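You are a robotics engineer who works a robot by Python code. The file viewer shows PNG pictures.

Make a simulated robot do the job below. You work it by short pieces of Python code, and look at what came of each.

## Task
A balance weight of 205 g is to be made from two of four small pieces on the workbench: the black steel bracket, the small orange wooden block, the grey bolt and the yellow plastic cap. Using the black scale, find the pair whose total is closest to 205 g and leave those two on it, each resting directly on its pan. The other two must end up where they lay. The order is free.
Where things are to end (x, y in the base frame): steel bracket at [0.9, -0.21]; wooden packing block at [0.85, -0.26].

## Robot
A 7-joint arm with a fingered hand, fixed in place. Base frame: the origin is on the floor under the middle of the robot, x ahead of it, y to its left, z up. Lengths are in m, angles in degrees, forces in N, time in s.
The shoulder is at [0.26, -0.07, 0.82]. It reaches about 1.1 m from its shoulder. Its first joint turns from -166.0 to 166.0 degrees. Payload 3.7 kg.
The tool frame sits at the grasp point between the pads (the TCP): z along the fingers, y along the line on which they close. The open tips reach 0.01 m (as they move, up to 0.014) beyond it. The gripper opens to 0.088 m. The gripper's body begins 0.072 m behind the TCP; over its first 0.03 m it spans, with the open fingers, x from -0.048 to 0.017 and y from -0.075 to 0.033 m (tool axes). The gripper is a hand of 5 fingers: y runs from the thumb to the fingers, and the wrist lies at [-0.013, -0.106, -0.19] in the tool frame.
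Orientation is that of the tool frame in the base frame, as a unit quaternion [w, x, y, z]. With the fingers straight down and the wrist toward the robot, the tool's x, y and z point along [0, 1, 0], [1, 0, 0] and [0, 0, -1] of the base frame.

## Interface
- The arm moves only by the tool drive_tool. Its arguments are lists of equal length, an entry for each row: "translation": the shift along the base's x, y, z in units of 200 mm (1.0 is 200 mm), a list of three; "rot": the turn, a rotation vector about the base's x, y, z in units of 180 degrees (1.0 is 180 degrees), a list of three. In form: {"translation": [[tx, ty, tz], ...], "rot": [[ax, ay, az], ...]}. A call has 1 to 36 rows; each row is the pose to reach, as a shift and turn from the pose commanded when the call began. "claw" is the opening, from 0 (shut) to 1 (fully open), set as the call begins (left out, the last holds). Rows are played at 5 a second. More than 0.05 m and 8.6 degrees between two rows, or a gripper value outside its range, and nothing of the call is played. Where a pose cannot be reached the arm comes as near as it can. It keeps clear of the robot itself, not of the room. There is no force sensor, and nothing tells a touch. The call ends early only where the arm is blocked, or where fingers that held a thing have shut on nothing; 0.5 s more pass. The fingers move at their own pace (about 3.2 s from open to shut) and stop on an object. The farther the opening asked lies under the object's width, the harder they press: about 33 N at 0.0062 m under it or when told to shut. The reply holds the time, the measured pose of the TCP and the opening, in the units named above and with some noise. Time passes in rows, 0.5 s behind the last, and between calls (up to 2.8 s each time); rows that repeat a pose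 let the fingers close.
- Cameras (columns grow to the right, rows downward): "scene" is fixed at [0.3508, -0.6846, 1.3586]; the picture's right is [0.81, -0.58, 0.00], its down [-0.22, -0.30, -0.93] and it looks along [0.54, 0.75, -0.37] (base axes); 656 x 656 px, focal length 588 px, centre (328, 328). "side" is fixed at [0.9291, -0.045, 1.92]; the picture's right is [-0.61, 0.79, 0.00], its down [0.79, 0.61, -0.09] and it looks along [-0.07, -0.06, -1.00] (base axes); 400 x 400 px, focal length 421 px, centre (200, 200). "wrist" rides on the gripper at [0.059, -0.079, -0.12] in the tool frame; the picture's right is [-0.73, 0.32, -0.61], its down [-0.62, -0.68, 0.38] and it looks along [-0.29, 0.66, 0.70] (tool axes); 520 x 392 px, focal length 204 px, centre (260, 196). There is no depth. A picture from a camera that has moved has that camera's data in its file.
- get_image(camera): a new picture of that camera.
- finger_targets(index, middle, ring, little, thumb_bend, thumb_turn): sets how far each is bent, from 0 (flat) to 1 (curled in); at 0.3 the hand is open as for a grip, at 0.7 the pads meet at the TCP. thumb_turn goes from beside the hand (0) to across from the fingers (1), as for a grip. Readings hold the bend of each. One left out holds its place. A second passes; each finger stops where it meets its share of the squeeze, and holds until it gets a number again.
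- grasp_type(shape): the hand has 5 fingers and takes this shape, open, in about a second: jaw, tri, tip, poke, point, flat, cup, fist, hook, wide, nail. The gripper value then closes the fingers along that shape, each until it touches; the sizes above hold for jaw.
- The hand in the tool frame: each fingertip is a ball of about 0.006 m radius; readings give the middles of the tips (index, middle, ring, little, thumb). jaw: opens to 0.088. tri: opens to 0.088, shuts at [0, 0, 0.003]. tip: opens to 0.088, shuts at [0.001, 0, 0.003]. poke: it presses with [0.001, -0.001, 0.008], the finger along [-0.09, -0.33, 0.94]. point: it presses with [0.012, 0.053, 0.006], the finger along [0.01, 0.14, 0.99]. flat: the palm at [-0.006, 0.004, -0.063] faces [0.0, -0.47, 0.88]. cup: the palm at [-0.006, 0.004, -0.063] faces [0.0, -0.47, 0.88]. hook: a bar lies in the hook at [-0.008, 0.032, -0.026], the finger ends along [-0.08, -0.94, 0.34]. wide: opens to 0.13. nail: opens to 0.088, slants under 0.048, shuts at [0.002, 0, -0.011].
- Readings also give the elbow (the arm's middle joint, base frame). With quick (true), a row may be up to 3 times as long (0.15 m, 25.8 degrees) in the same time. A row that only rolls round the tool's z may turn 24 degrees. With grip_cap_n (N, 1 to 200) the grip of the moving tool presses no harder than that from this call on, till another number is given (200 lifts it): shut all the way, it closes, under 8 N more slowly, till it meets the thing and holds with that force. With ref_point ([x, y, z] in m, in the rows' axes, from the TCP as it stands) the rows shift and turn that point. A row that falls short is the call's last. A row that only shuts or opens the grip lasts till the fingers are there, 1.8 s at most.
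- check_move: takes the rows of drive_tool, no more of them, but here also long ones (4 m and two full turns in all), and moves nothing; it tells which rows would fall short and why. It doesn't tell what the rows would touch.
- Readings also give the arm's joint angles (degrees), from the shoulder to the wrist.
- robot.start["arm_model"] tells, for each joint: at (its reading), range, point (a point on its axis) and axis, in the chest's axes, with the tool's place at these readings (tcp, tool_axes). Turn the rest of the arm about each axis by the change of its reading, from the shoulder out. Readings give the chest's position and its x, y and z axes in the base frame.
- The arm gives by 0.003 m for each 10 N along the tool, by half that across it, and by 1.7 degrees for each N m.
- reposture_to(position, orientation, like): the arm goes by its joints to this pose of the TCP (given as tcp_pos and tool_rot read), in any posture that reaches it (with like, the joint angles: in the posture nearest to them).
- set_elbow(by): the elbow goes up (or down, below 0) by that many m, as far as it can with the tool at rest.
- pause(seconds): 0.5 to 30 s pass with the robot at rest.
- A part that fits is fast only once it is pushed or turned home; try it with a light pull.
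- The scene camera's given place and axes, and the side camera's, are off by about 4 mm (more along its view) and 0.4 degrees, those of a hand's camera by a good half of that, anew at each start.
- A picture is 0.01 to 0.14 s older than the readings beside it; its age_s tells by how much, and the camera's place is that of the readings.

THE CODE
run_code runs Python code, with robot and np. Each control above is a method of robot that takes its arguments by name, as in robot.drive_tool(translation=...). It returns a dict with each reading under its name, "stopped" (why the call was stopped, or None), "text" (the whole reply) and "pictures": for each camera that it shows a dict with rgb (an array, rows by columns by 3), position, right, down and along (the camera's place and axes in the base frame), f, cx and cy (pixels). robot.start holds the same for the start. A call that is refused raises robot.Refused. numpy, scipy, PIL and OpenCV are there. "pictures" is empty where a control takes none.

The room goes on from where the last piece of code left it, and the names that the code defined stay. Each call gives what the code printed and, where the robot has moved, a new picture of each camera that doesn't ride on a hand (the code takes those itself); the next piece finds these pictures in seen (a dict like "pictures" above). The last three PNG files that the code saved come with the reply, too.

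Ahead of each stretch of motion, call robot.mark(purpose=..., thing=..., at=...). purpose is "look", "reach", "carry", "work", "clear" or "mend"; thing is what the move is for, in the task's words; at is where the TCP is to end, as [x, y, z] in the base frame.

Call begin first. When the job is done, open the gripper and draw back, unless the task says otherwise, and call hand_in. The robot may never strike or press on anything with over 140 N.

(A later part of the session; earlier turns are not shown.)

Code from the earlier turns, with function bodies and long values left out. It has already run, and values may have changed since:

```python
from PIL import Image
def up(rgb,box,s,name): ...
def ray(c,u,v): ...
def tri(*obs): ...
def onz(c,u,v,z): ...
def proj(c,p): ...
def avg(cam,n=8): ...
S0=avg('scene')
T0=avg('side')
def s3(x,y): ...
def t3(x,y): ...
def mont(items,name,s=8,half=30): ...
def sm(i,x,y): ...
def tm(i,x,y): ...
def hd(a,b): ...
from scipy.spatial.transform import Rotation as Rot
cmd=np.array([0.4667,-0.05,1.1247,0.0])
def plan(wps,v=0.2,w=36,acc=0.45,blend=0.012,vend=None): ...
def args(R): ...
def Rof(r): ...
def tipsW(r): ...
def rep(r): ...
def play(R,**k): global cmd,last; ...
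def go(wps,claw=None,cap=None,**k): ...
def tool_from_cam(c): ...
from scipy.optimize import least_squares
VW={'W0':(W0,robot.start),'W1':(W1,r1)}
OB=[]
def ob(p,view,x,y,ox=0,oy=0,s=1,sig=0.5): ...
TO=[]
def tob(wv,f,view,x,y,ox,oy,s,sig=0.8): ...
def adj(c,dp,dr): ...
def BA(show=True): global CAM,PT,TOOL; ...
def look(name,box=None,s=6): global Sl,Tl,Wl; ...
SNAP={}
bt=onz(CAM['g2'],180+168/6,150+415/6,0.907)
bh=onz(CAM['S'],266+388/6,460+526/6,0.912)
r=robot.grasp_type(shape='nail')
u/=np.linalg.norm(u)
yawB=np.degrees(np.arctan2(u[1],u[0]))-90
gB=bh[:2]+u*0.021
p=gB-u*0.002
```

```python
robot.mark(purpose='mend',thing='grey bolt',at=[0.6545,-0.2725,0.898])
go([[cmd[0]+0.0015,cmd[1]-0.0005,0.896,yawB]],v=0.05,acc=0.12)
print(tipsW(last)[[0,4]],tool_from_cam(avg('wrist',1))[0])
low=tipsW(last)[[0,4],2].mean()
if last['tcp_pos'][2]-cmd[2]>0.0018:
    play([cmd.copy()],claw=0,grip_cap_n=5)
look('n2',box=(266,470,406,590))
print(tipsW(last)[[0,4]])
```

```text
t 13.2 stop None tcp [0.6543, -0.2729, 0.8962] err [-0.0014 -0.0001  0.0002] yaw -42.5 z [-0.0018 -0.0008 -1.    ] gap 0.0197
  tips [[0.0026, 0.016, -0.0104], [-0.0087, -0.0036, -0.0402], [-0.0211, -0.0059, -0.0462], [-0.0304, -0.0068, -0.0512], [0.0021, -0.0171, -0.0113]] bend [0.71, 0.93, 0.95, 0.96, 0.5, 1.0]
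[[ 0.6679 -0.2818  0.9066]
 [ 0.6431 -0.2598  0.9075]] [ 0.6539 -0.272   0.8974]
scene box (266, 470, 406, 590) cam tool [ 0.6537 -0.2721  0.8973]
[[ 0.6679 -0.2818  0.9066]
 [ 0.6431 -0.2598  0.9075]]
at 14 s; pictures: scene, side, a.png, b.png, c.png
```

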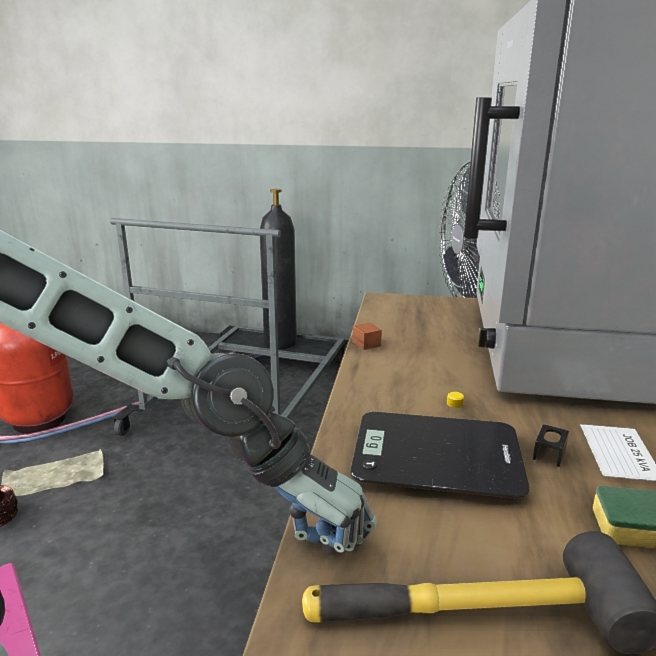

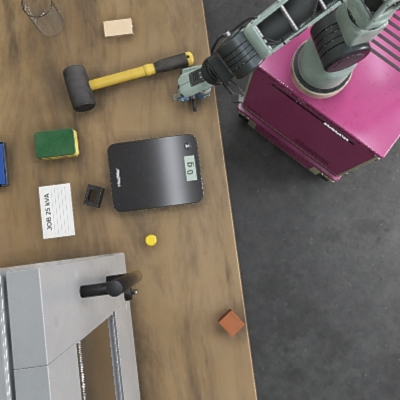

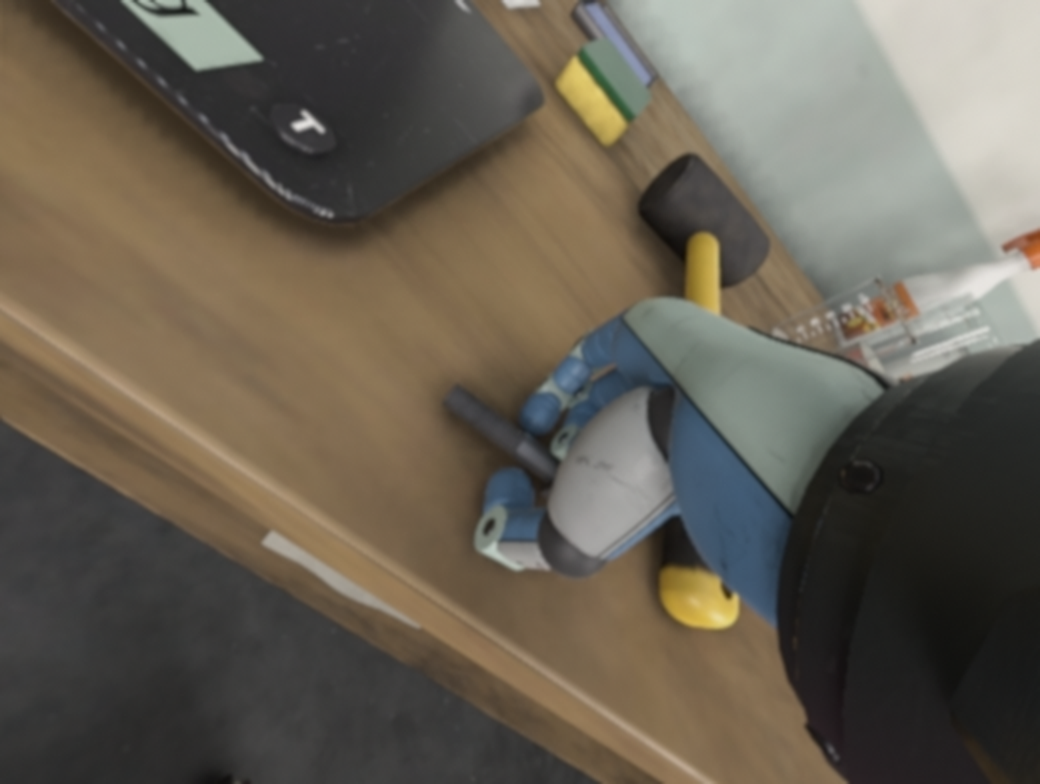

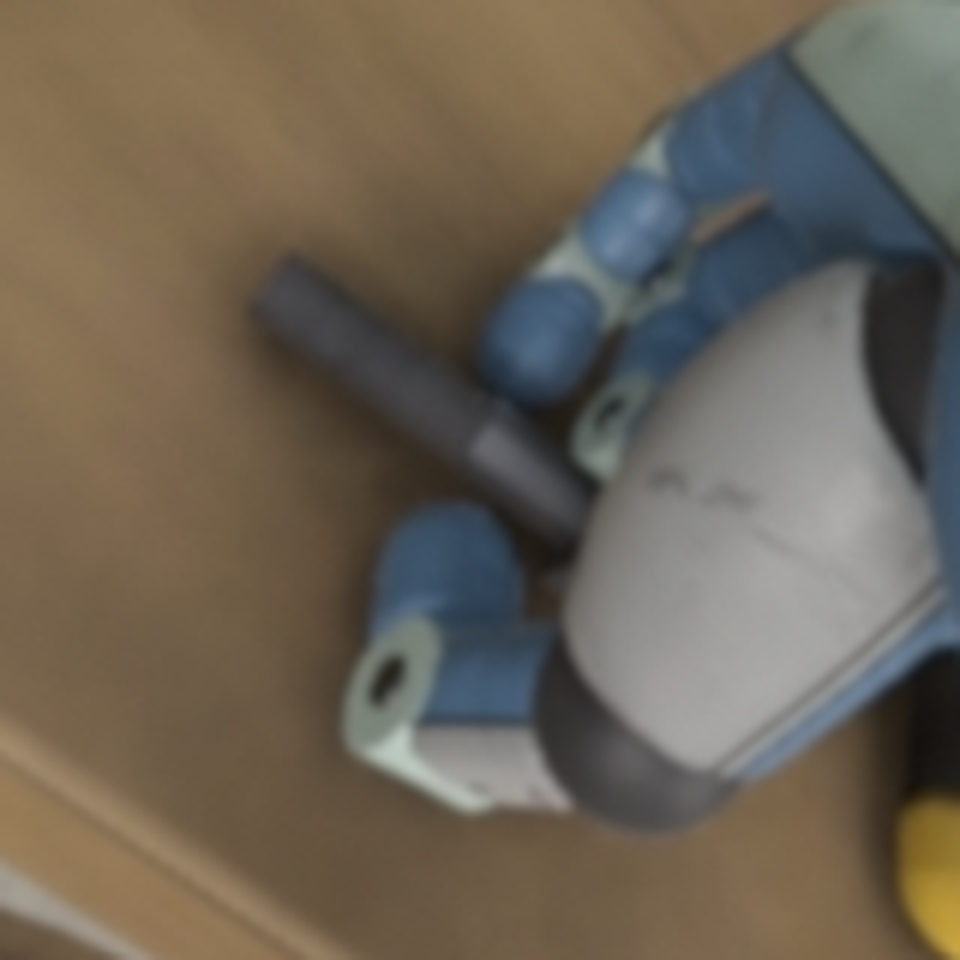

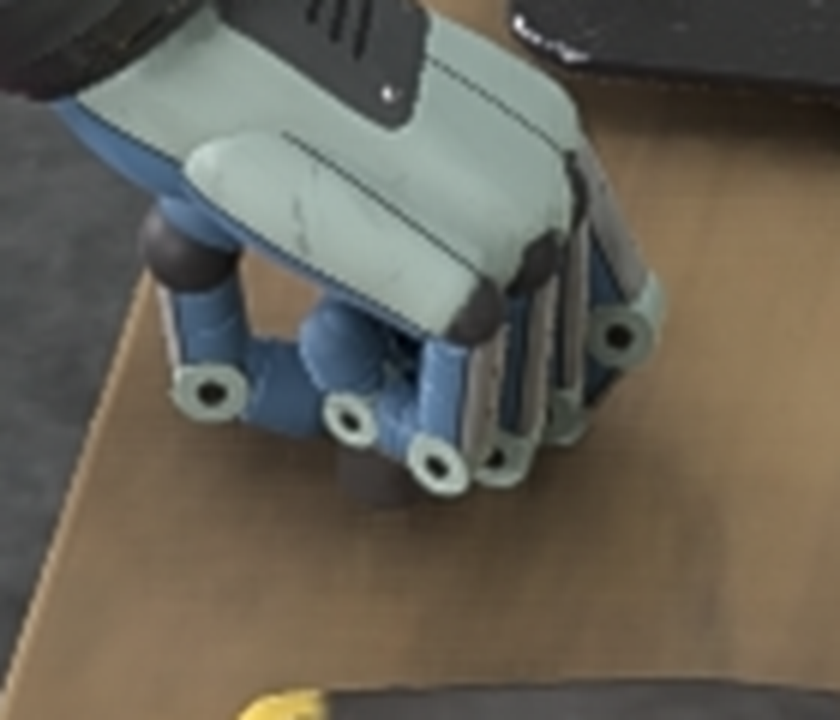

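```python
robot.mark(purpose='mend',thing='grey bolt',at=[0.6545,-0.2725,0.895])
play([[cmd[0],cmd[1],0.893,yawB]])
print(tipsW(last)[[0,4]],tool_from_cam(avg('wrist',1))[0])
play([cmd.copy()],claw=0,grip_cap_n=5)
look('n3',box=(266,470,406,590))
print(tipsW(last)[[0,4]])
```

```text
t 14.8 stop None tcp [0.6558, -0.2728, 0.8957] err [0.0001 0.     0.0027] yaw -42.6 z [ 0.0037  0.0016 -1.    ] gap 0.0205
  tips [[0.0022, 0.0157, -0.0109], [-0.0068, -0.003, -0.0401], [-0.0211, -0.0059, -0.0462], [-0.0304, -0.0068, -0.0512], [0.0021, -0.0171, -0.0113]] bend [0.71, 0.93, 0.95, 0.96, 0.5, 1.0]
[[ 0.6688 -0.2818  0.9066]
 [ 0.6446 -0.2597  0.907 ]] [ 0.6542 -0.2713  0.8959]
t 16.3 stop None tcp [0.6556, -0.2709, 0.8964] err [-0.0001  0.0019  0.0034] yaw -42.6 z [ 0.0037  0.0016 -1.    ] gap 0.007
  tips [[0.0029, 0.0084, -0.0115], [-0.0076, -0.0024, -0.0441], [-0.0212, -0.0062, -0.049], [-0.0297, -0.0075, -0.0537], [0.0015, -0.0112, -0.0123]] bend [0.75, 0.96, 0.97, 0.98, 0.5, 1.0]
scene box (266, 470, 406, 590) cam tool [ 0.6535 -0.2717  0.8953]
[[ 0.6637 -0.2745  0.9079]
 [ 0.6483 -0.2622  0.9087]]
at 16 s; pictures: scene, side, a.png, b.png, c.png
```

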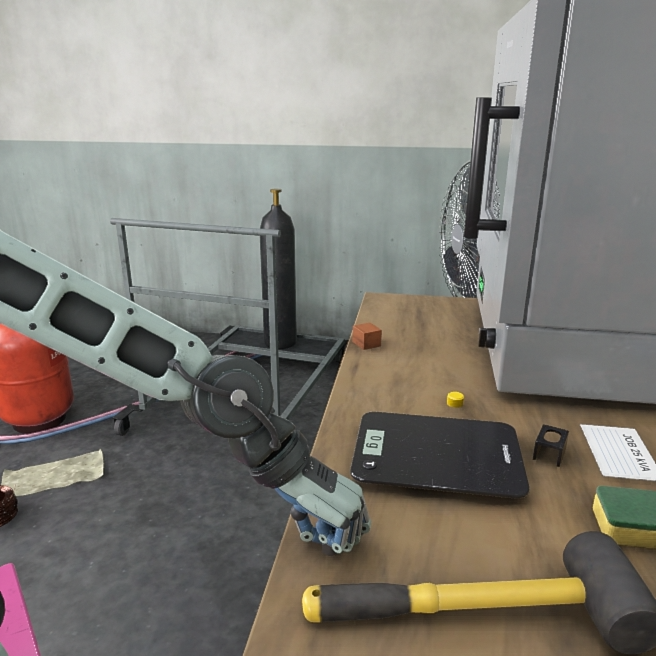

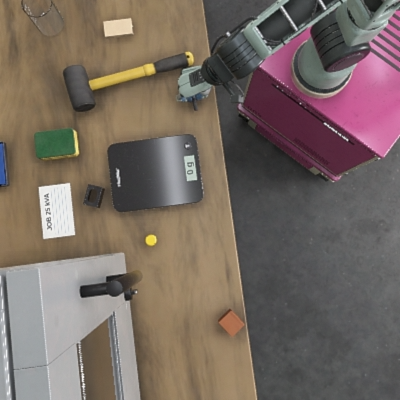

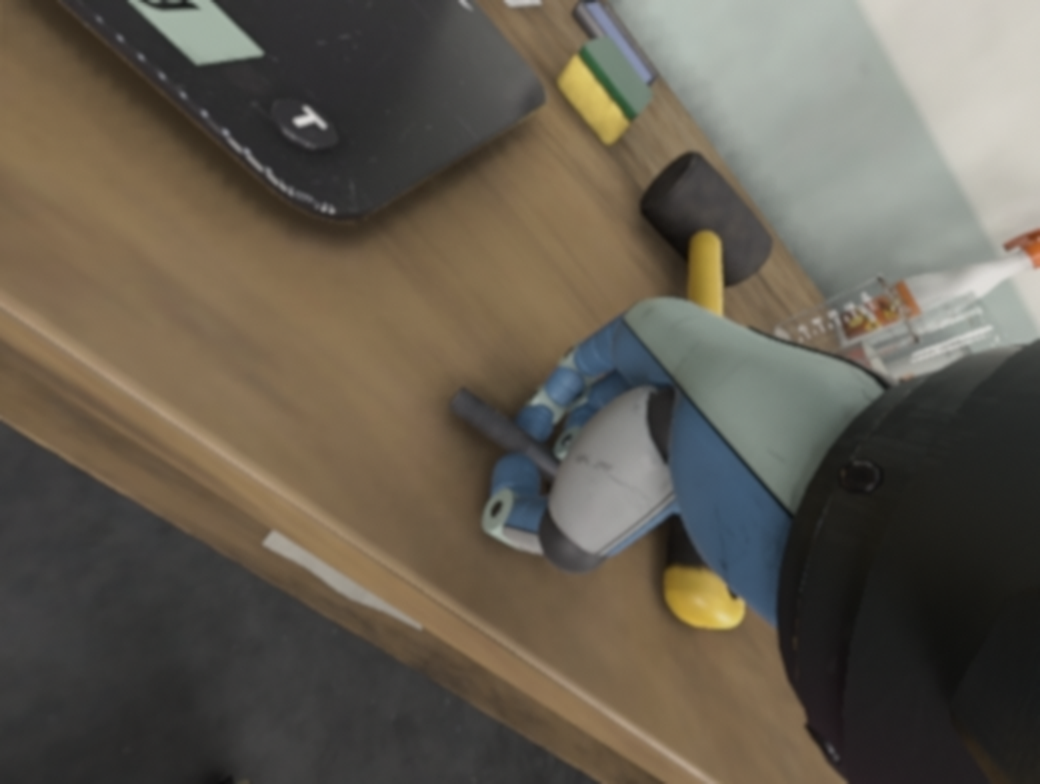

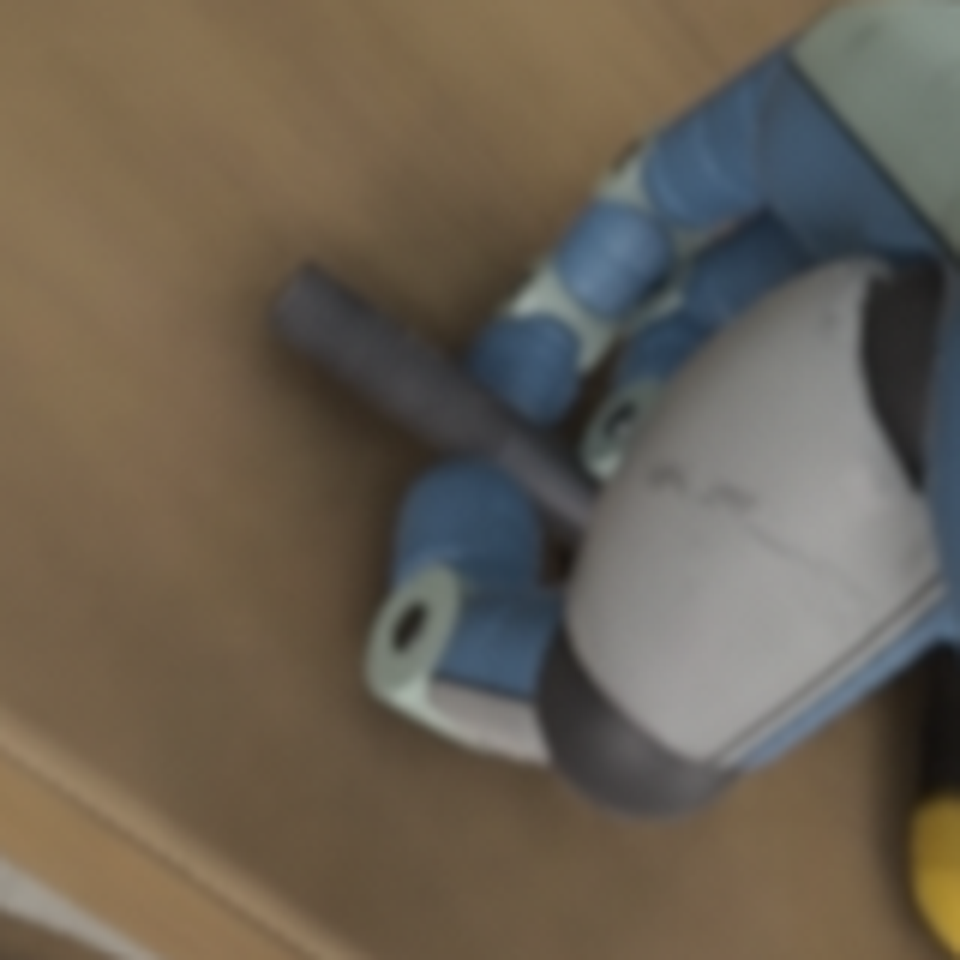

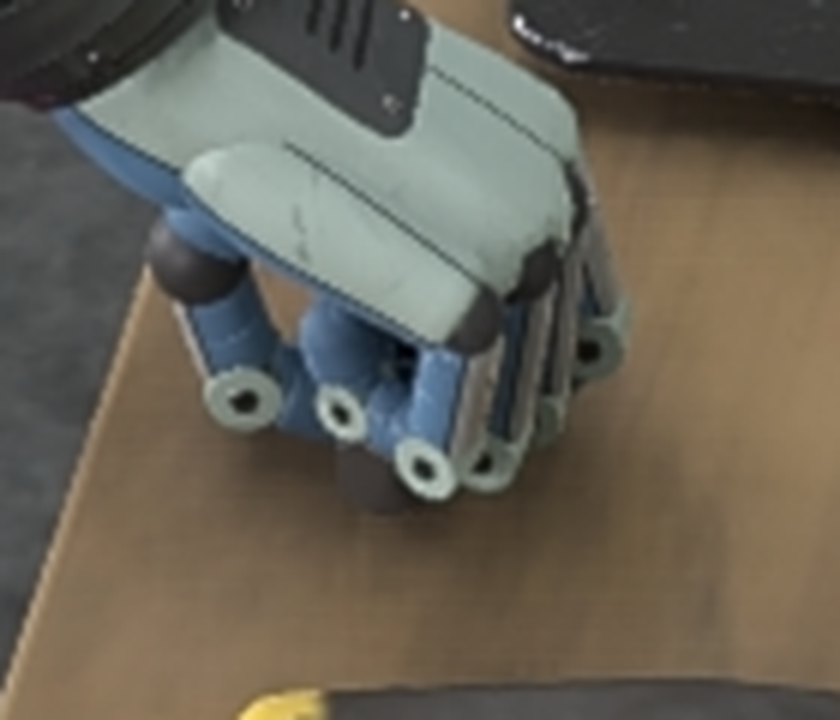

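```python
boltPick=cmd.copy()
robot.mark(purpose='carry',thing='grey bolt',at=[0.86,-0.24,0.914])
play([[cmd[0],cmd[1],z,yawB] for z in (0.899,0.907,0.915,0.923,0.930)])
look('n4',box=(266,450,406,570))
```

```text
t 17.7 stop None tcp [0.6544, -0.2718, 0.9312] err [-0.0013  0.001   0.0012] yaw -42.6 z [ 0.  0. -1.] gap 0.0061
  tips [[0.0024, 0.0071, -0.0107], [-0.0075, -0.0014, -0.0481], [-0.0206, -0.0049, -0.053], [-0.0304, -0.0056, -0.0585], [0.0003, -0.0103, -0.0111]] bend [0.75, 0.99, 1.0, 1.0, 0.5, 1.0]
scene box (266, 450, 406, 570) cam tool [ 0.6524 -0.2712  0.9317]
at 18 s; pictures: scene, side, a.png, b.png, c.png
```

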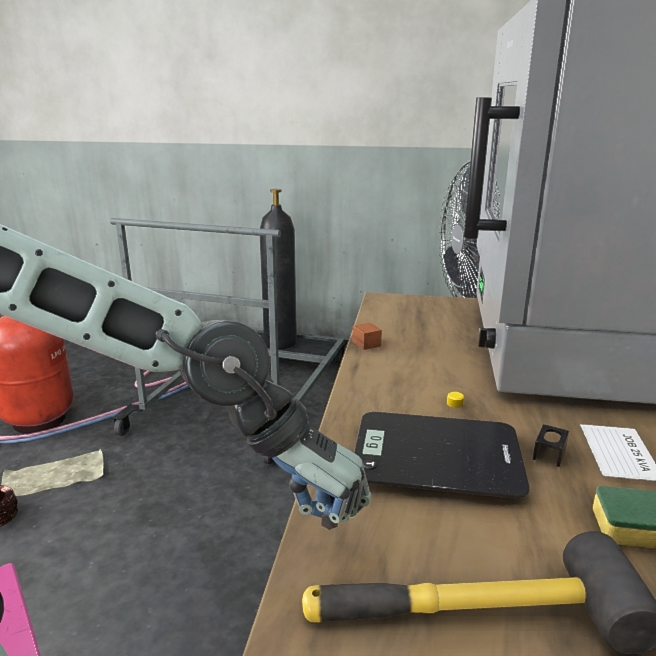

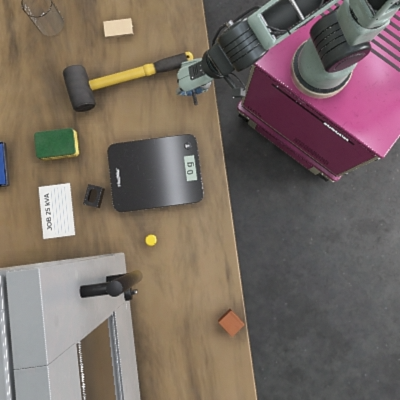

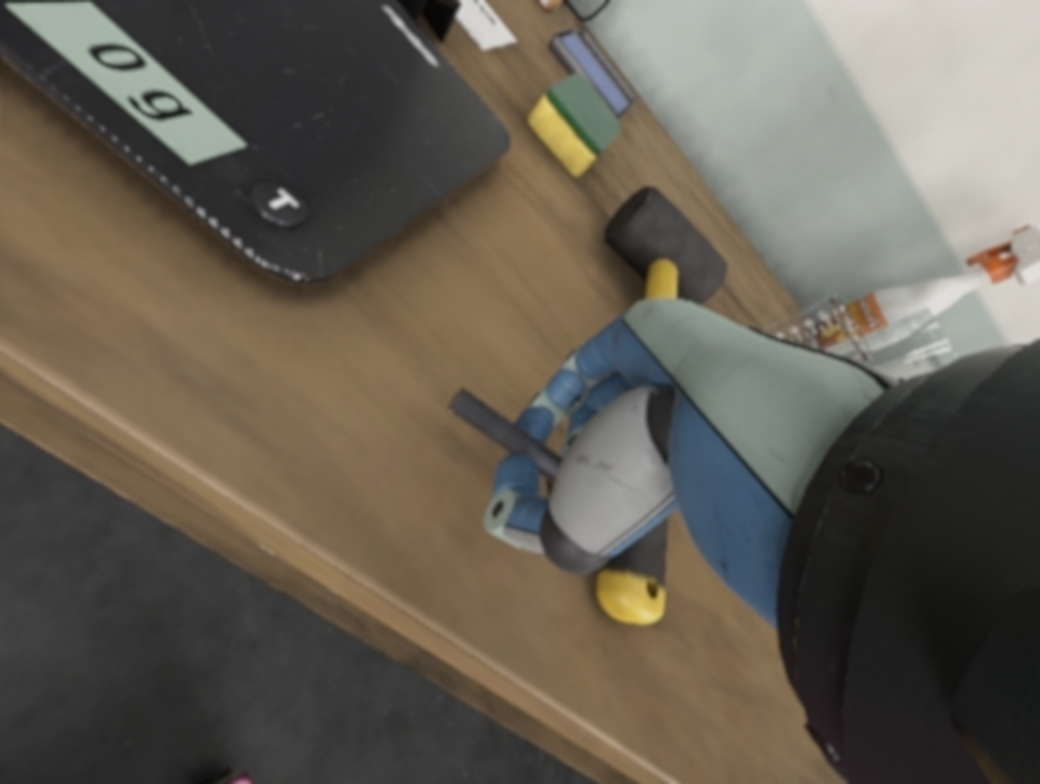

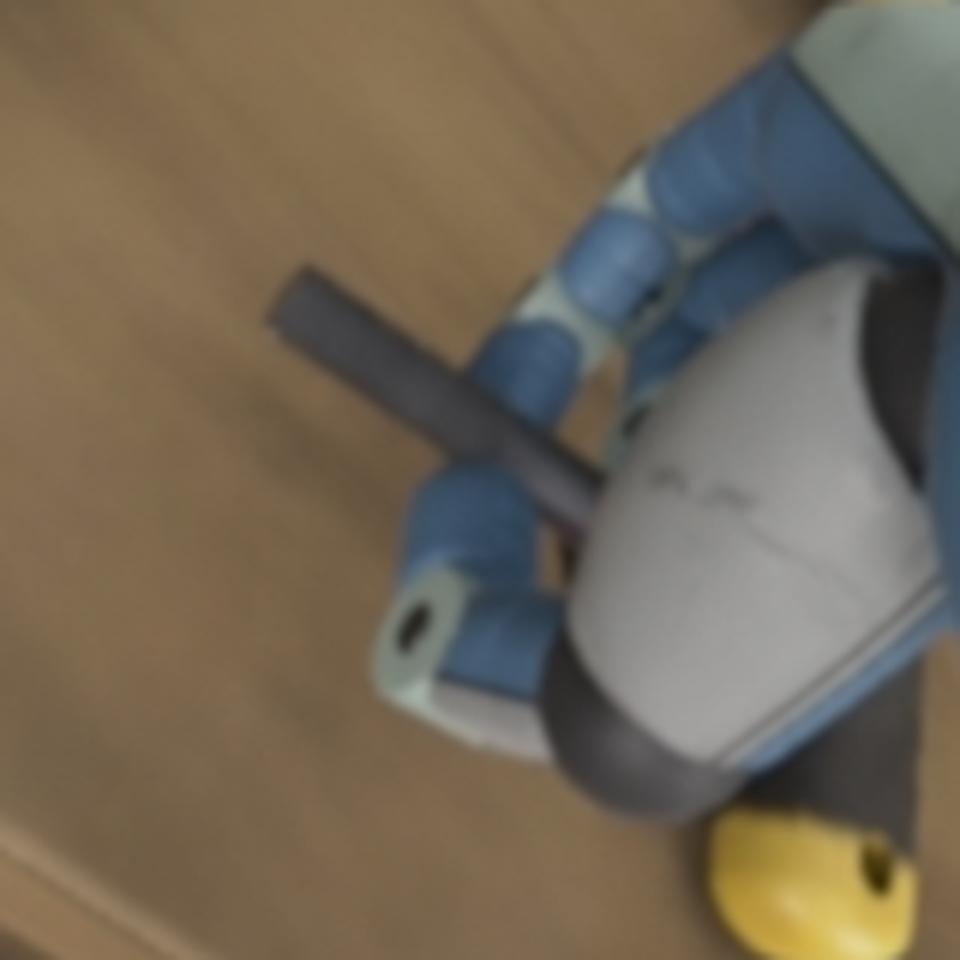

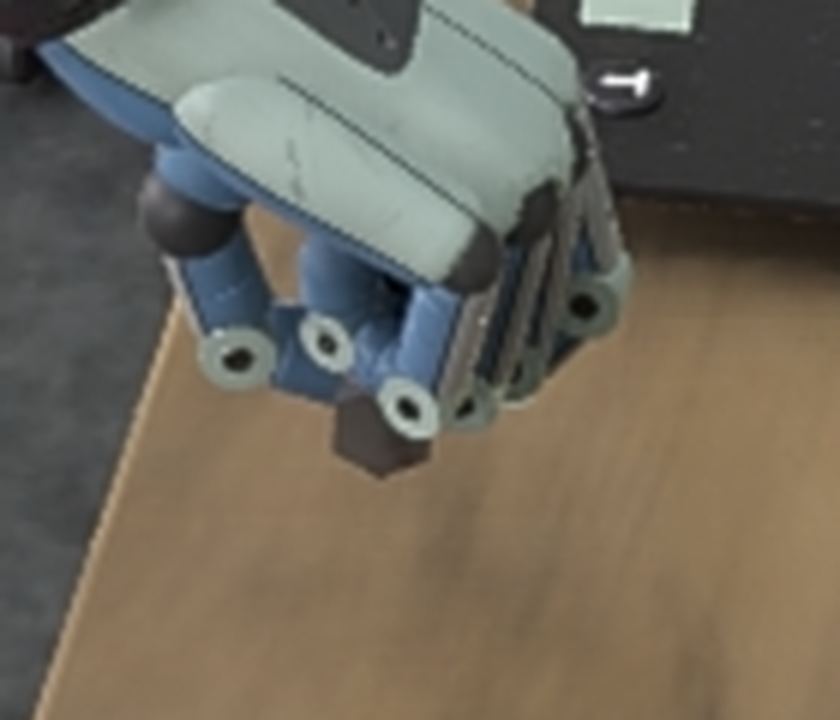

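```python
def disp(name='b.png'):
    s=avg('scene',4);t=avg('side',4)
    a=Image.fromarray(s['rgb'].astype(np.uint8)).crop((350,418,398,466)).resize((480,480),Image.BICUBIC).rotate(90)
    b=Image.fromarray(t['rgb'].astype(np.uint8)).crop((171,148,211,188)).resize((480,480),Image.BICUBIC).rotate(-90)
    M=Image.new('RGB',(960,480));M.paste(a,(0,0));M.paste(b,(480,0));M.save(name)
robot.mark(purpose='carry',thing='grey bolt',at=[0.86,-0.24,0.914])
go([[0.70,-0.266,0.942,yawB],[0.858,-0.24,0.942,yawB],[0.86,-0.24,0.9135,yawB]],v=0.15,acc=0.3,vend=0.1,blend=0.01)
look('n5');disp()
```

```text
t 20.5 stop None tcp [0.859, -0.2397, 0.9145] err [-0.001   0.0003  0.001 ] yaw -42.6 z [-0.0016  0.0037 -1.    ] gap 0.0058
  tips [[0.0024, 0.0071, -0.0107], [-0.0075, -0.0014, -0.0481], [-0.0209, -0.0043, -0.054], [-0.0312, -0.0047, -0.0587], [0.003, -0.0103, -0.0119]] bend [0.75, 0.99, 1.0, 1.0, 0.5, 1.0]
scene box (np.int64(373), np.int64(386), np.int64(513), np.int64(506)) cam tool [ 0.858  -0.2394  0.9161]
at 21 s; pictures: scene, side, a.png, c.png, b.png
```

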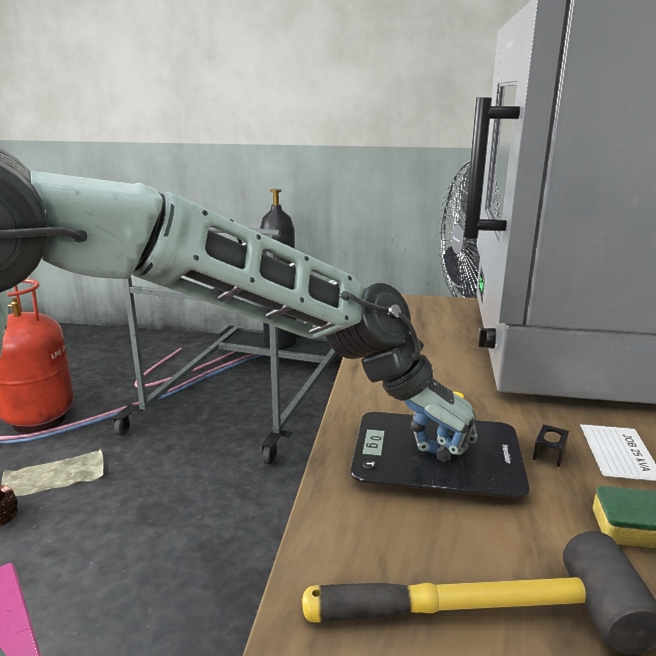

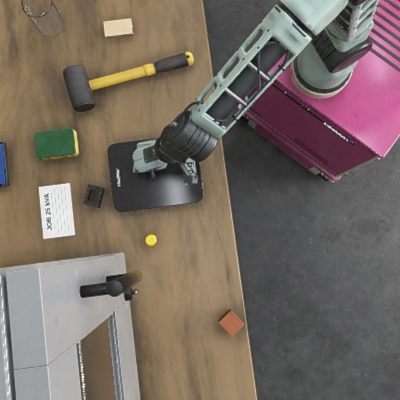

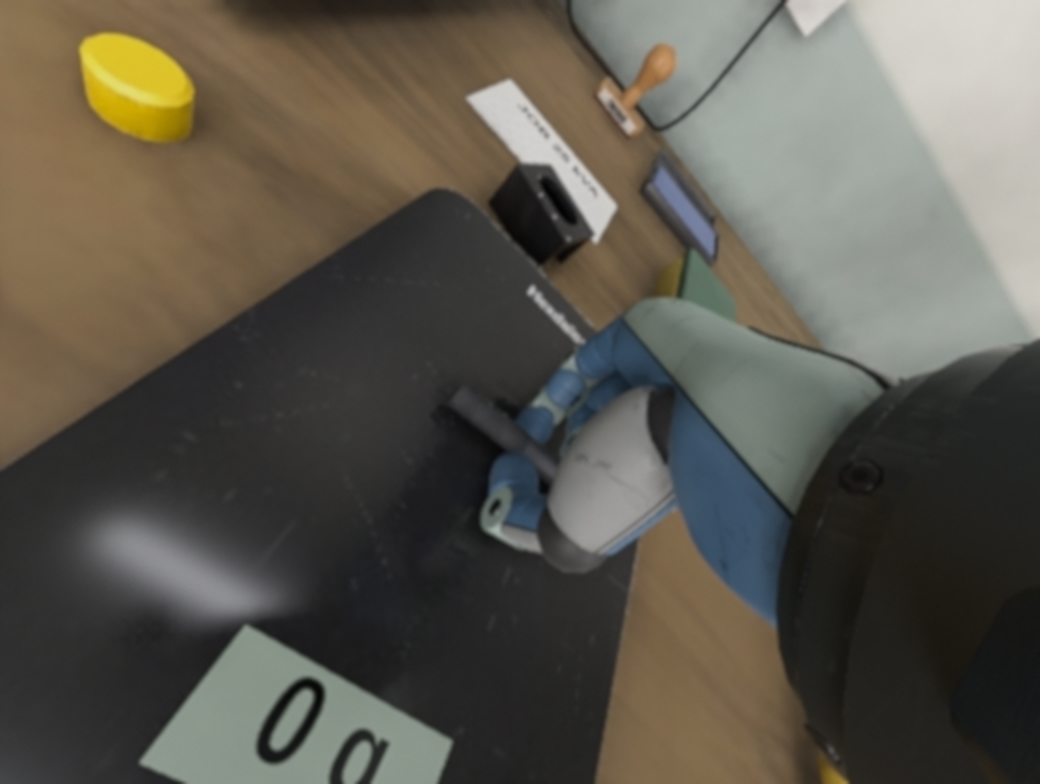

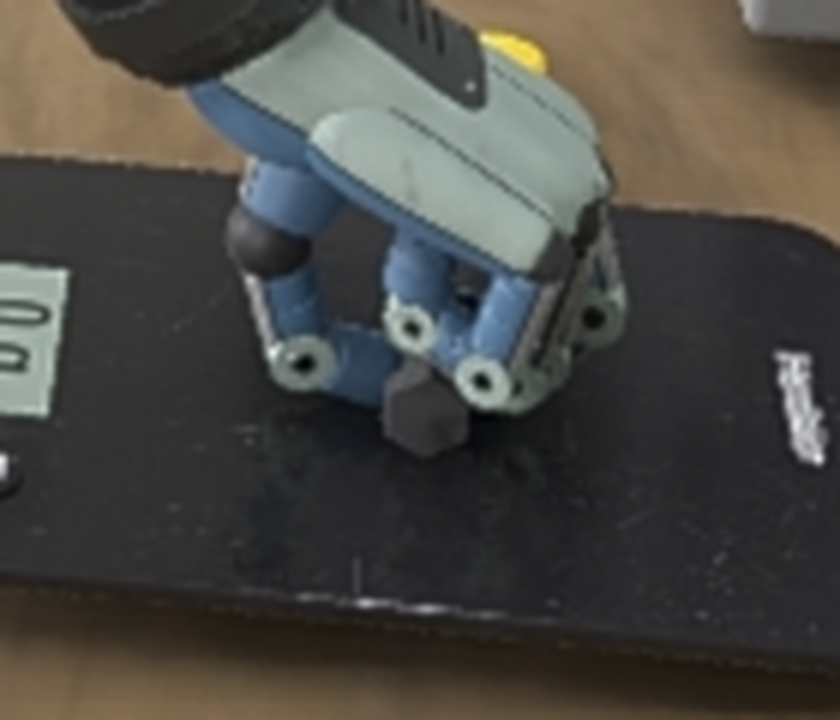

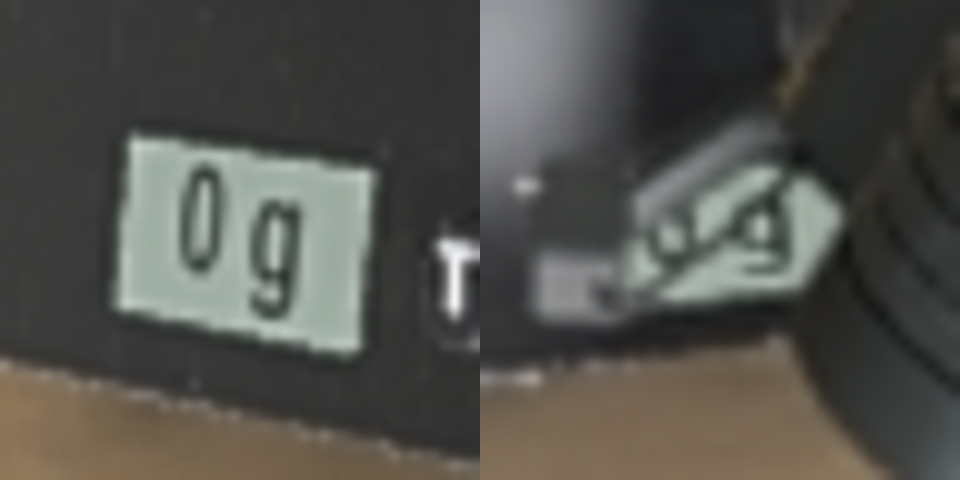

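```python
VW['n5']=(Wl,last)
for k,p in {'d1':(247,624),'d2':(454,741),'d4':(138,763),'p1':(466,98),'p3':(511,79),'p4':(618,206),'p2':(596,245),'brD':(520,163),'brC':(551,166),'brB':(593,235),'brA':(567,240)}.items():ob(k,'n5',*p,0,0,2,0.6)
ob('cap','n5',136,68,0,0,2,1.2)
VW['n2']=(SNAP['n2'][0],SNAP['n2'][3])
for k,p in {'d2':(264,60),'d3':(197,71),'Tb':(309,123)}.items():ob(k,'n2',*p,0,0,2,0.6)
tob('n2',0,'n2',530,353,180,150,6);tob('n2',4,'n2',452,565,180,150,6)
ZP={'p1':0.9005,'p2':0.9005,'p3':0.9005,'p4':0.9005,'brAfoot':0.9,'brBfoot':0.9,'bolttip':0.9042}
def BA(show=True):
    global CAM,PT,TOOL,MOUNT
    names=sorted({o[0] for o in OB});wv=list(VW)
    raw={'S':S0,'T':T0,**{k:VW[k][0] for k in wv}}
    p0=np.array([tri(*[(raw[o[1]],o[2],o[3]) for o in OB if o[0]==n])[0] for n in names])
    nc=18+12*len(wv)
    sg=np.r_[[.005]*3,[.007]*3,[.005]*3,[.007]*3,[.0025]*3,[.004]*3,([.0005]*3+[.002]*3+[.0006]*3+[.002]*3)*len(wv)]
    def un(x):
        y=x[:nc]*sg
        C={'S':adj(S0,y[0:3],y[3:6]),'T':adj(T0,y[6:9],y[9:12])};TL={}
        for i,k in enumerate(wv):
            R=Rof(VW[k][1]);e=y[18+12*i:30+12*i]
            C[k]=adj(VW[k][0],R@y[12:15]+e[:3],R@y[15:18]+e[3:6])
            TL[k]=(np.array(VW[k][1]['tcp_pos'])+e[6:9],Rot.from_rotvec(e[9:]).as_matrix()@R)
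        return C,dict(zip(names,p0+0.005*x[nc:].reshape(-1,3))),TL
    def f(x):
        C,Pn,TL=un(x)
        r=[(proj(C[v],Pn[p])-(a,b))/s for p,v,a,b,s in OB]
        r+=[(proj(C[v],TL[k][0]+TL[k][1]@VW[k][1]['fingertips'][fi])-(a,b))/s for k,fi,v,a,b,s in TO]
        return np.r_[np.ravel(r),x[:nc],[(Pn[k][2]-z)/0.0008 for k,z in ZP.items()]]
    s=least_squares(f,np.zeros(nc+3*len(names)),loss='soft_l1',f_scale=2,max_nfev=15)
    CAM,PT,TOOL=un(s.x);r=f(s.x);MOUNT=(s.x[:nc]*sg)[12:18]
    if show:
        print('cam',np.round(s.x[:18],1))
        for o,e in zip(OB+TO,r[:2*len(OB+TO)].reshape(-1,2)):
            if np.abs(e).max()>2:print('res',o[:3],e)
        for n in names:print(n,PT[n])
BA()
```

```text
cam [ 0.2  0.2  0.8 -0.6  0.2 -0.  -0.1  0.   0.2  0.3  0.7  0.   0.2 -1.
  0.   1.7  0.1  0.3]
res ('W1', 1, 'S') [-0.7326 -2.6615]
Tb [ 0.7626 -0.2055  0.9213]
blkA [1.0087 0.1126 0.9334]
blkB [1.0478 0.1065 0.932 ]
blkC [1.0551 0.1509 0.9321]
blkD [1.0157 0.1566 0.9333]
blkc [1.0328 0.1329 0.9151]
bolthead [ 0.6442 -0.2892  0.911 ]
boltmid [ 0.662  -0.27    0.9095]
bolttip [ 0.6838 -0.2494  0.9053]
brA [ 0.9678 -0.3018  0.9286]
brAfoot [ 0.9669 -0.3024  0.8998]
brB [ 0.9823 -0.3326  0.9276]
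brBfoot [ 0.9817 -0.3337  0.9   ]
brC [ 1.0262 -0.3133  0.9281]
brD [ 1.0118 -0.2823  0.9292]
cap [ 0.9963 -0.1342  0.9131]
capc [ 0.9961 -0.1349  0.9063]
d1 [ 0.8314 -0.1538  0.918 ]
d2 [ 0.7887 -0.1965  0.9175]
d3 [ 0.7704 -0.1792  0.9178]
d4 [ 0.8141 -0.1365  0.9172]
p1 [ 1.0985 -0.2883  0.9006]
p2 [ 1.0084 -0.3788  0.9005]
p3 [ 1.1524 -0.342   0.9012]
p4 [ 1.0636 -0.4334  0.9011]
at 21 s; pictures: none, as the robot has not moved
```

```python
robot.mark(purpose='work',thing='grey bolt on the scale',at=[0.86,-0.24,0.914])
play([[0.86,-0.24,0.913,yawB]]*6,claw=0.23)
look('n6');disp()
```

```text
t 22.7 stop None tcp [0.8591, -0.2396, 0.9142] err [-0.0009  0.0004  0.0012] yaw -42.6 z [-0.0008  0.0018 -1.    ] gap 0.0202
  tips [[0.0014, 0.0157, -0.0091], [-0.0064, -0.0032, -0.0402], [-0.0206, -0.0059, -0.0472], [-0.0297, -0.0066, -0.052], [0.002, -0.0171, -0.0107]] bend [0.71, 0.93, 0.95, 0.96, 0.5, 1.0]
scene box (np.int64(373), np.int64(385), np.int64(513), np.int64(505)) cam tool [ 0.8581 -0.2393  0.9157]
at 23 s; pictures: scene, side, a.png, c.png, b.png
```

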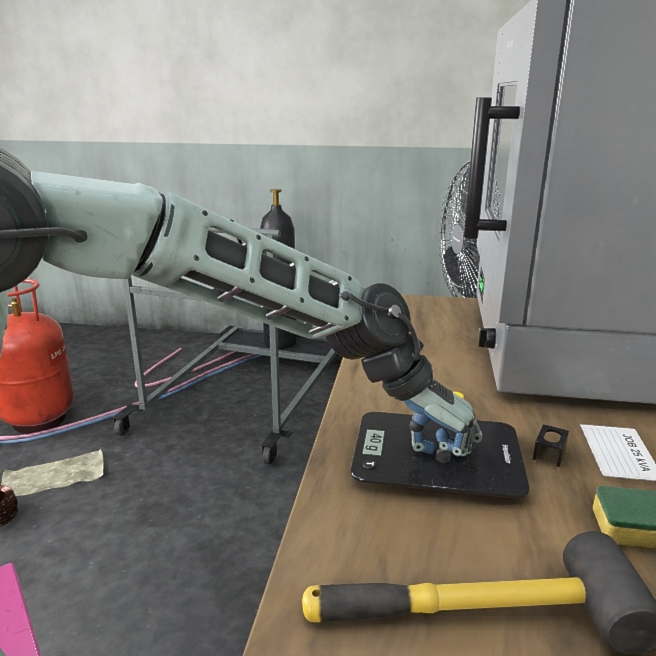

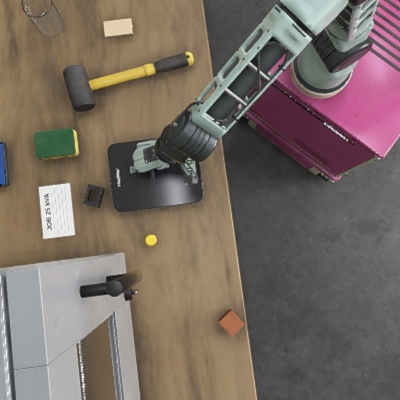

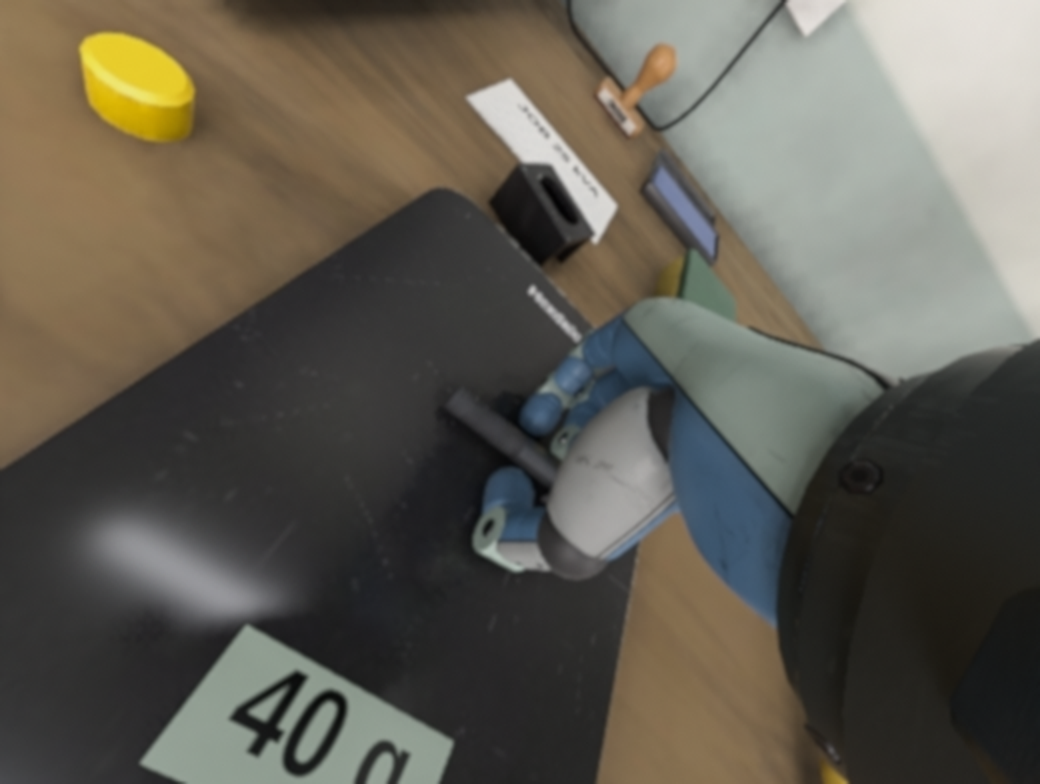

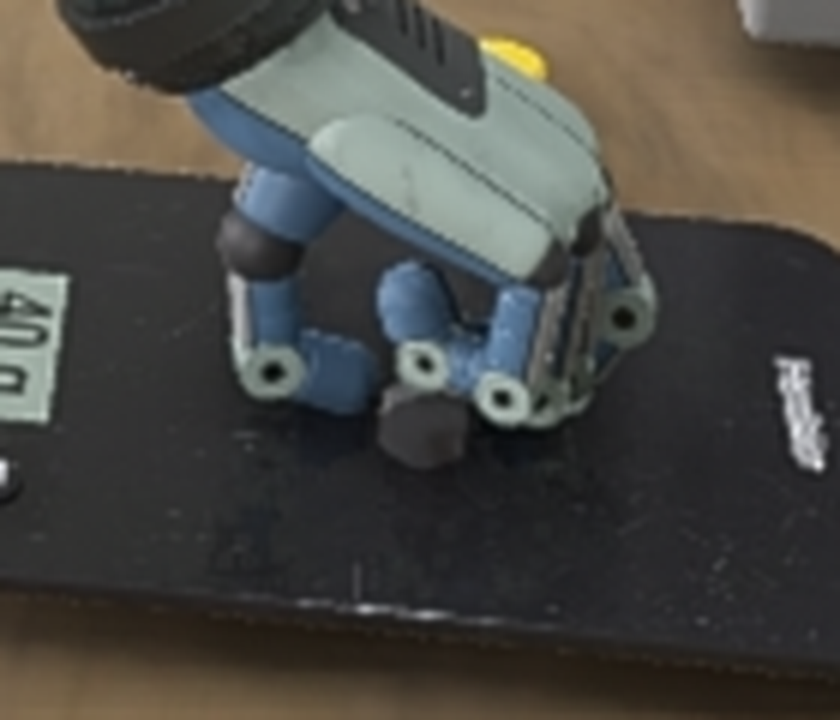

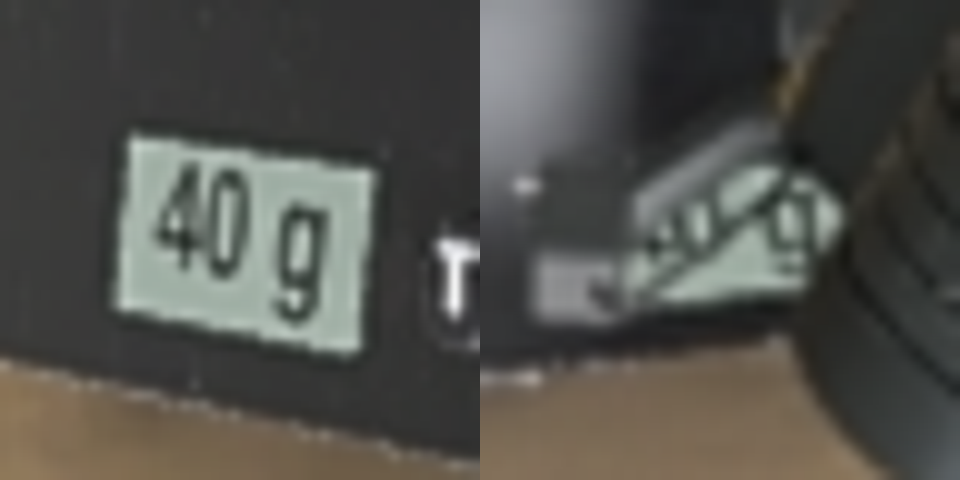

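```python
last=robot.pause(seconds=1.0);rep(last)
disp()
```

```text
t 23.7 stop None tcp [0.8591, -0.2396, 0.9142] err [-0.0009  0.0004  0.0012] yaw -42.6 z [-0.0008  0.0018 -1.    ] gap 0.0202
  tips [[0.0014, 0.0157, -0.0091], [-0.0064, -0.0032, -0.0402], [-0.0206, -0.0059, -0.0472], [-0.0297, -0.0066, -0.052], [0.002, -0.0171, -0.0107]] bend [0.71, 0.93, 0.95, 0.96, 0.5, 1.0]
at 24 s; pictures: scene, side, b.png
```

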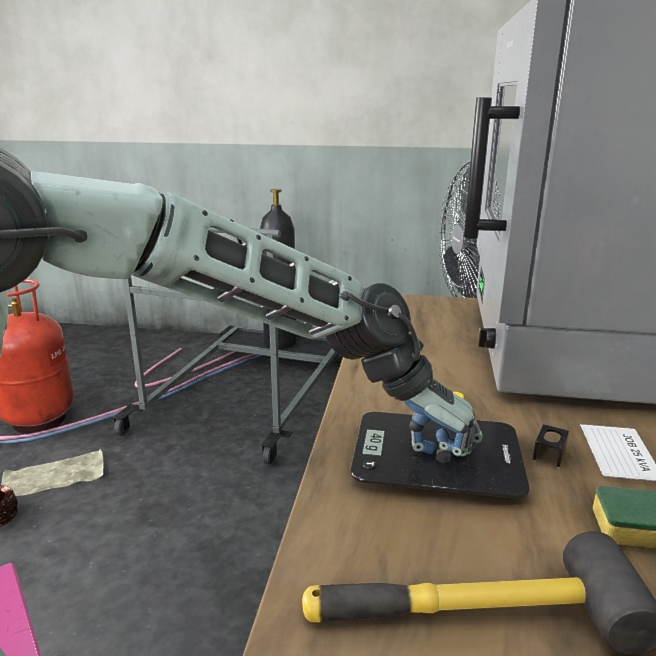

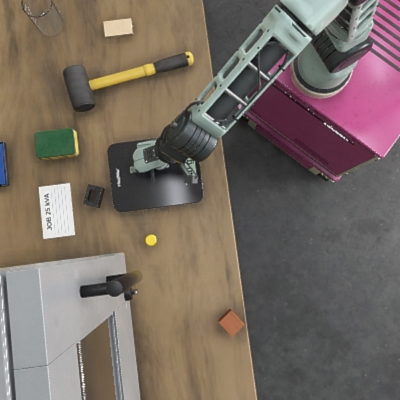

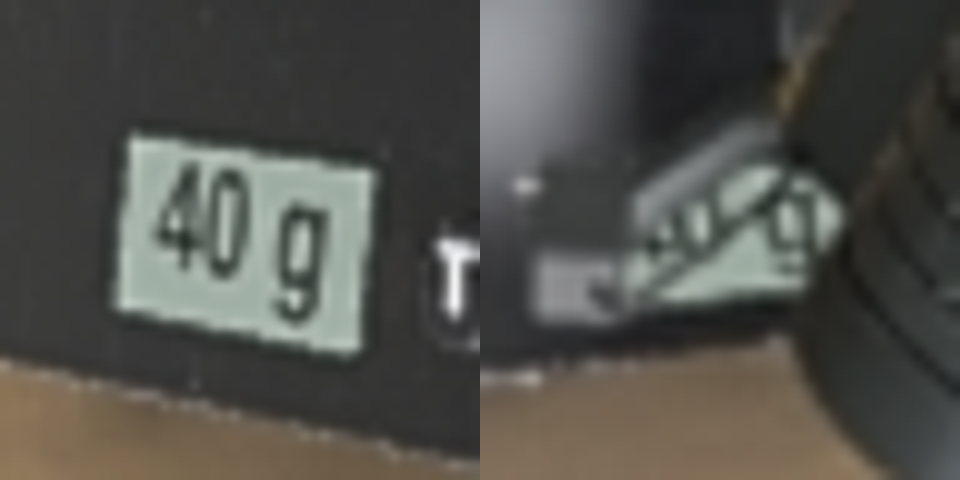

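```python
robot.mark(purpose='reach',thing='grey bolt',at=[0.86,-0.24,0.912])
play([[0.86,-0.24,0.9103,yawB]])
play([cmd.copy()],claw=0,grip_cap_n=5)
if 0.0045<last['finger_gap']<0.0095:
    robot.mark(purpose='carry',thing='grey bolt',at=[0.66,-0.277,0.896])
    play([[cmd[0],cmd[1],z,yawB] for z in (0.916,0.924,0.932)])
look('n7')
```

```text
t 24.2 stop None tcp [0.8591, -0.2393, 0.9136] err [-0.0009  0.0007  0.0033] yaw -42.5 z [ 0.0037  0.0016 -1.    ] gap 0.0209
  tips [[0.0019, 0.0165, -0.0109], [-0.0064, -0.0032, -0.0402], [-0.0206, -0.0059, -0.0472], [-0.0297, -0.0066, -0.052], [0.001, -0.0172, -0.0124]] bend [0.71, 0.93, 0.95, 0.96, 0.5, 1.0]
t 25.9 stop None tcp [0.8591, -0.2393, 0.9134] err [-0.0009  0.0007  0.0031] yaw -42.5 z [ 0.0037  0.0016 -1.    ] gap 0.0054
  tips [[0.004, 0.0045, -0.0109], [-0.0077, -0.0029, -0.0431], [-0.021, -0.0055, -0.0491], [-0.0296, -0.0062, -0.0539], [0.0024, -0.0128, -0.0114]] bend [0.76, 0.95, 0.97, 0.98, 0.5, 1.0]
t 27.0 stop None tcp [0.8584, -0.2385, 0.9321] err [-0.0016  0.0015  0.0001] yaw -42.5 z [ 0.0018  0.0008 -1.    ] gap 0.0042
  tips [[0.0032, 0.004, -0.0104], [-0.008, -0.0015, -0.0477], [-0.0215, -0.0051, -0.0538], [-0.0312, -0.0054, -0.0579], [0.0021, -0.0128, -0.0105]] bend [0.76, 1.0, 1.0, 1.0, 0.5, 1.0]
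scene box (np.int64(373), np.int64(373), np.int64(513), np.int64(493)) cam tool [ 0.8576 -0.2373  0.9326]
at 27 s; pictures: scene, side, a.png, b.png, c.png
```

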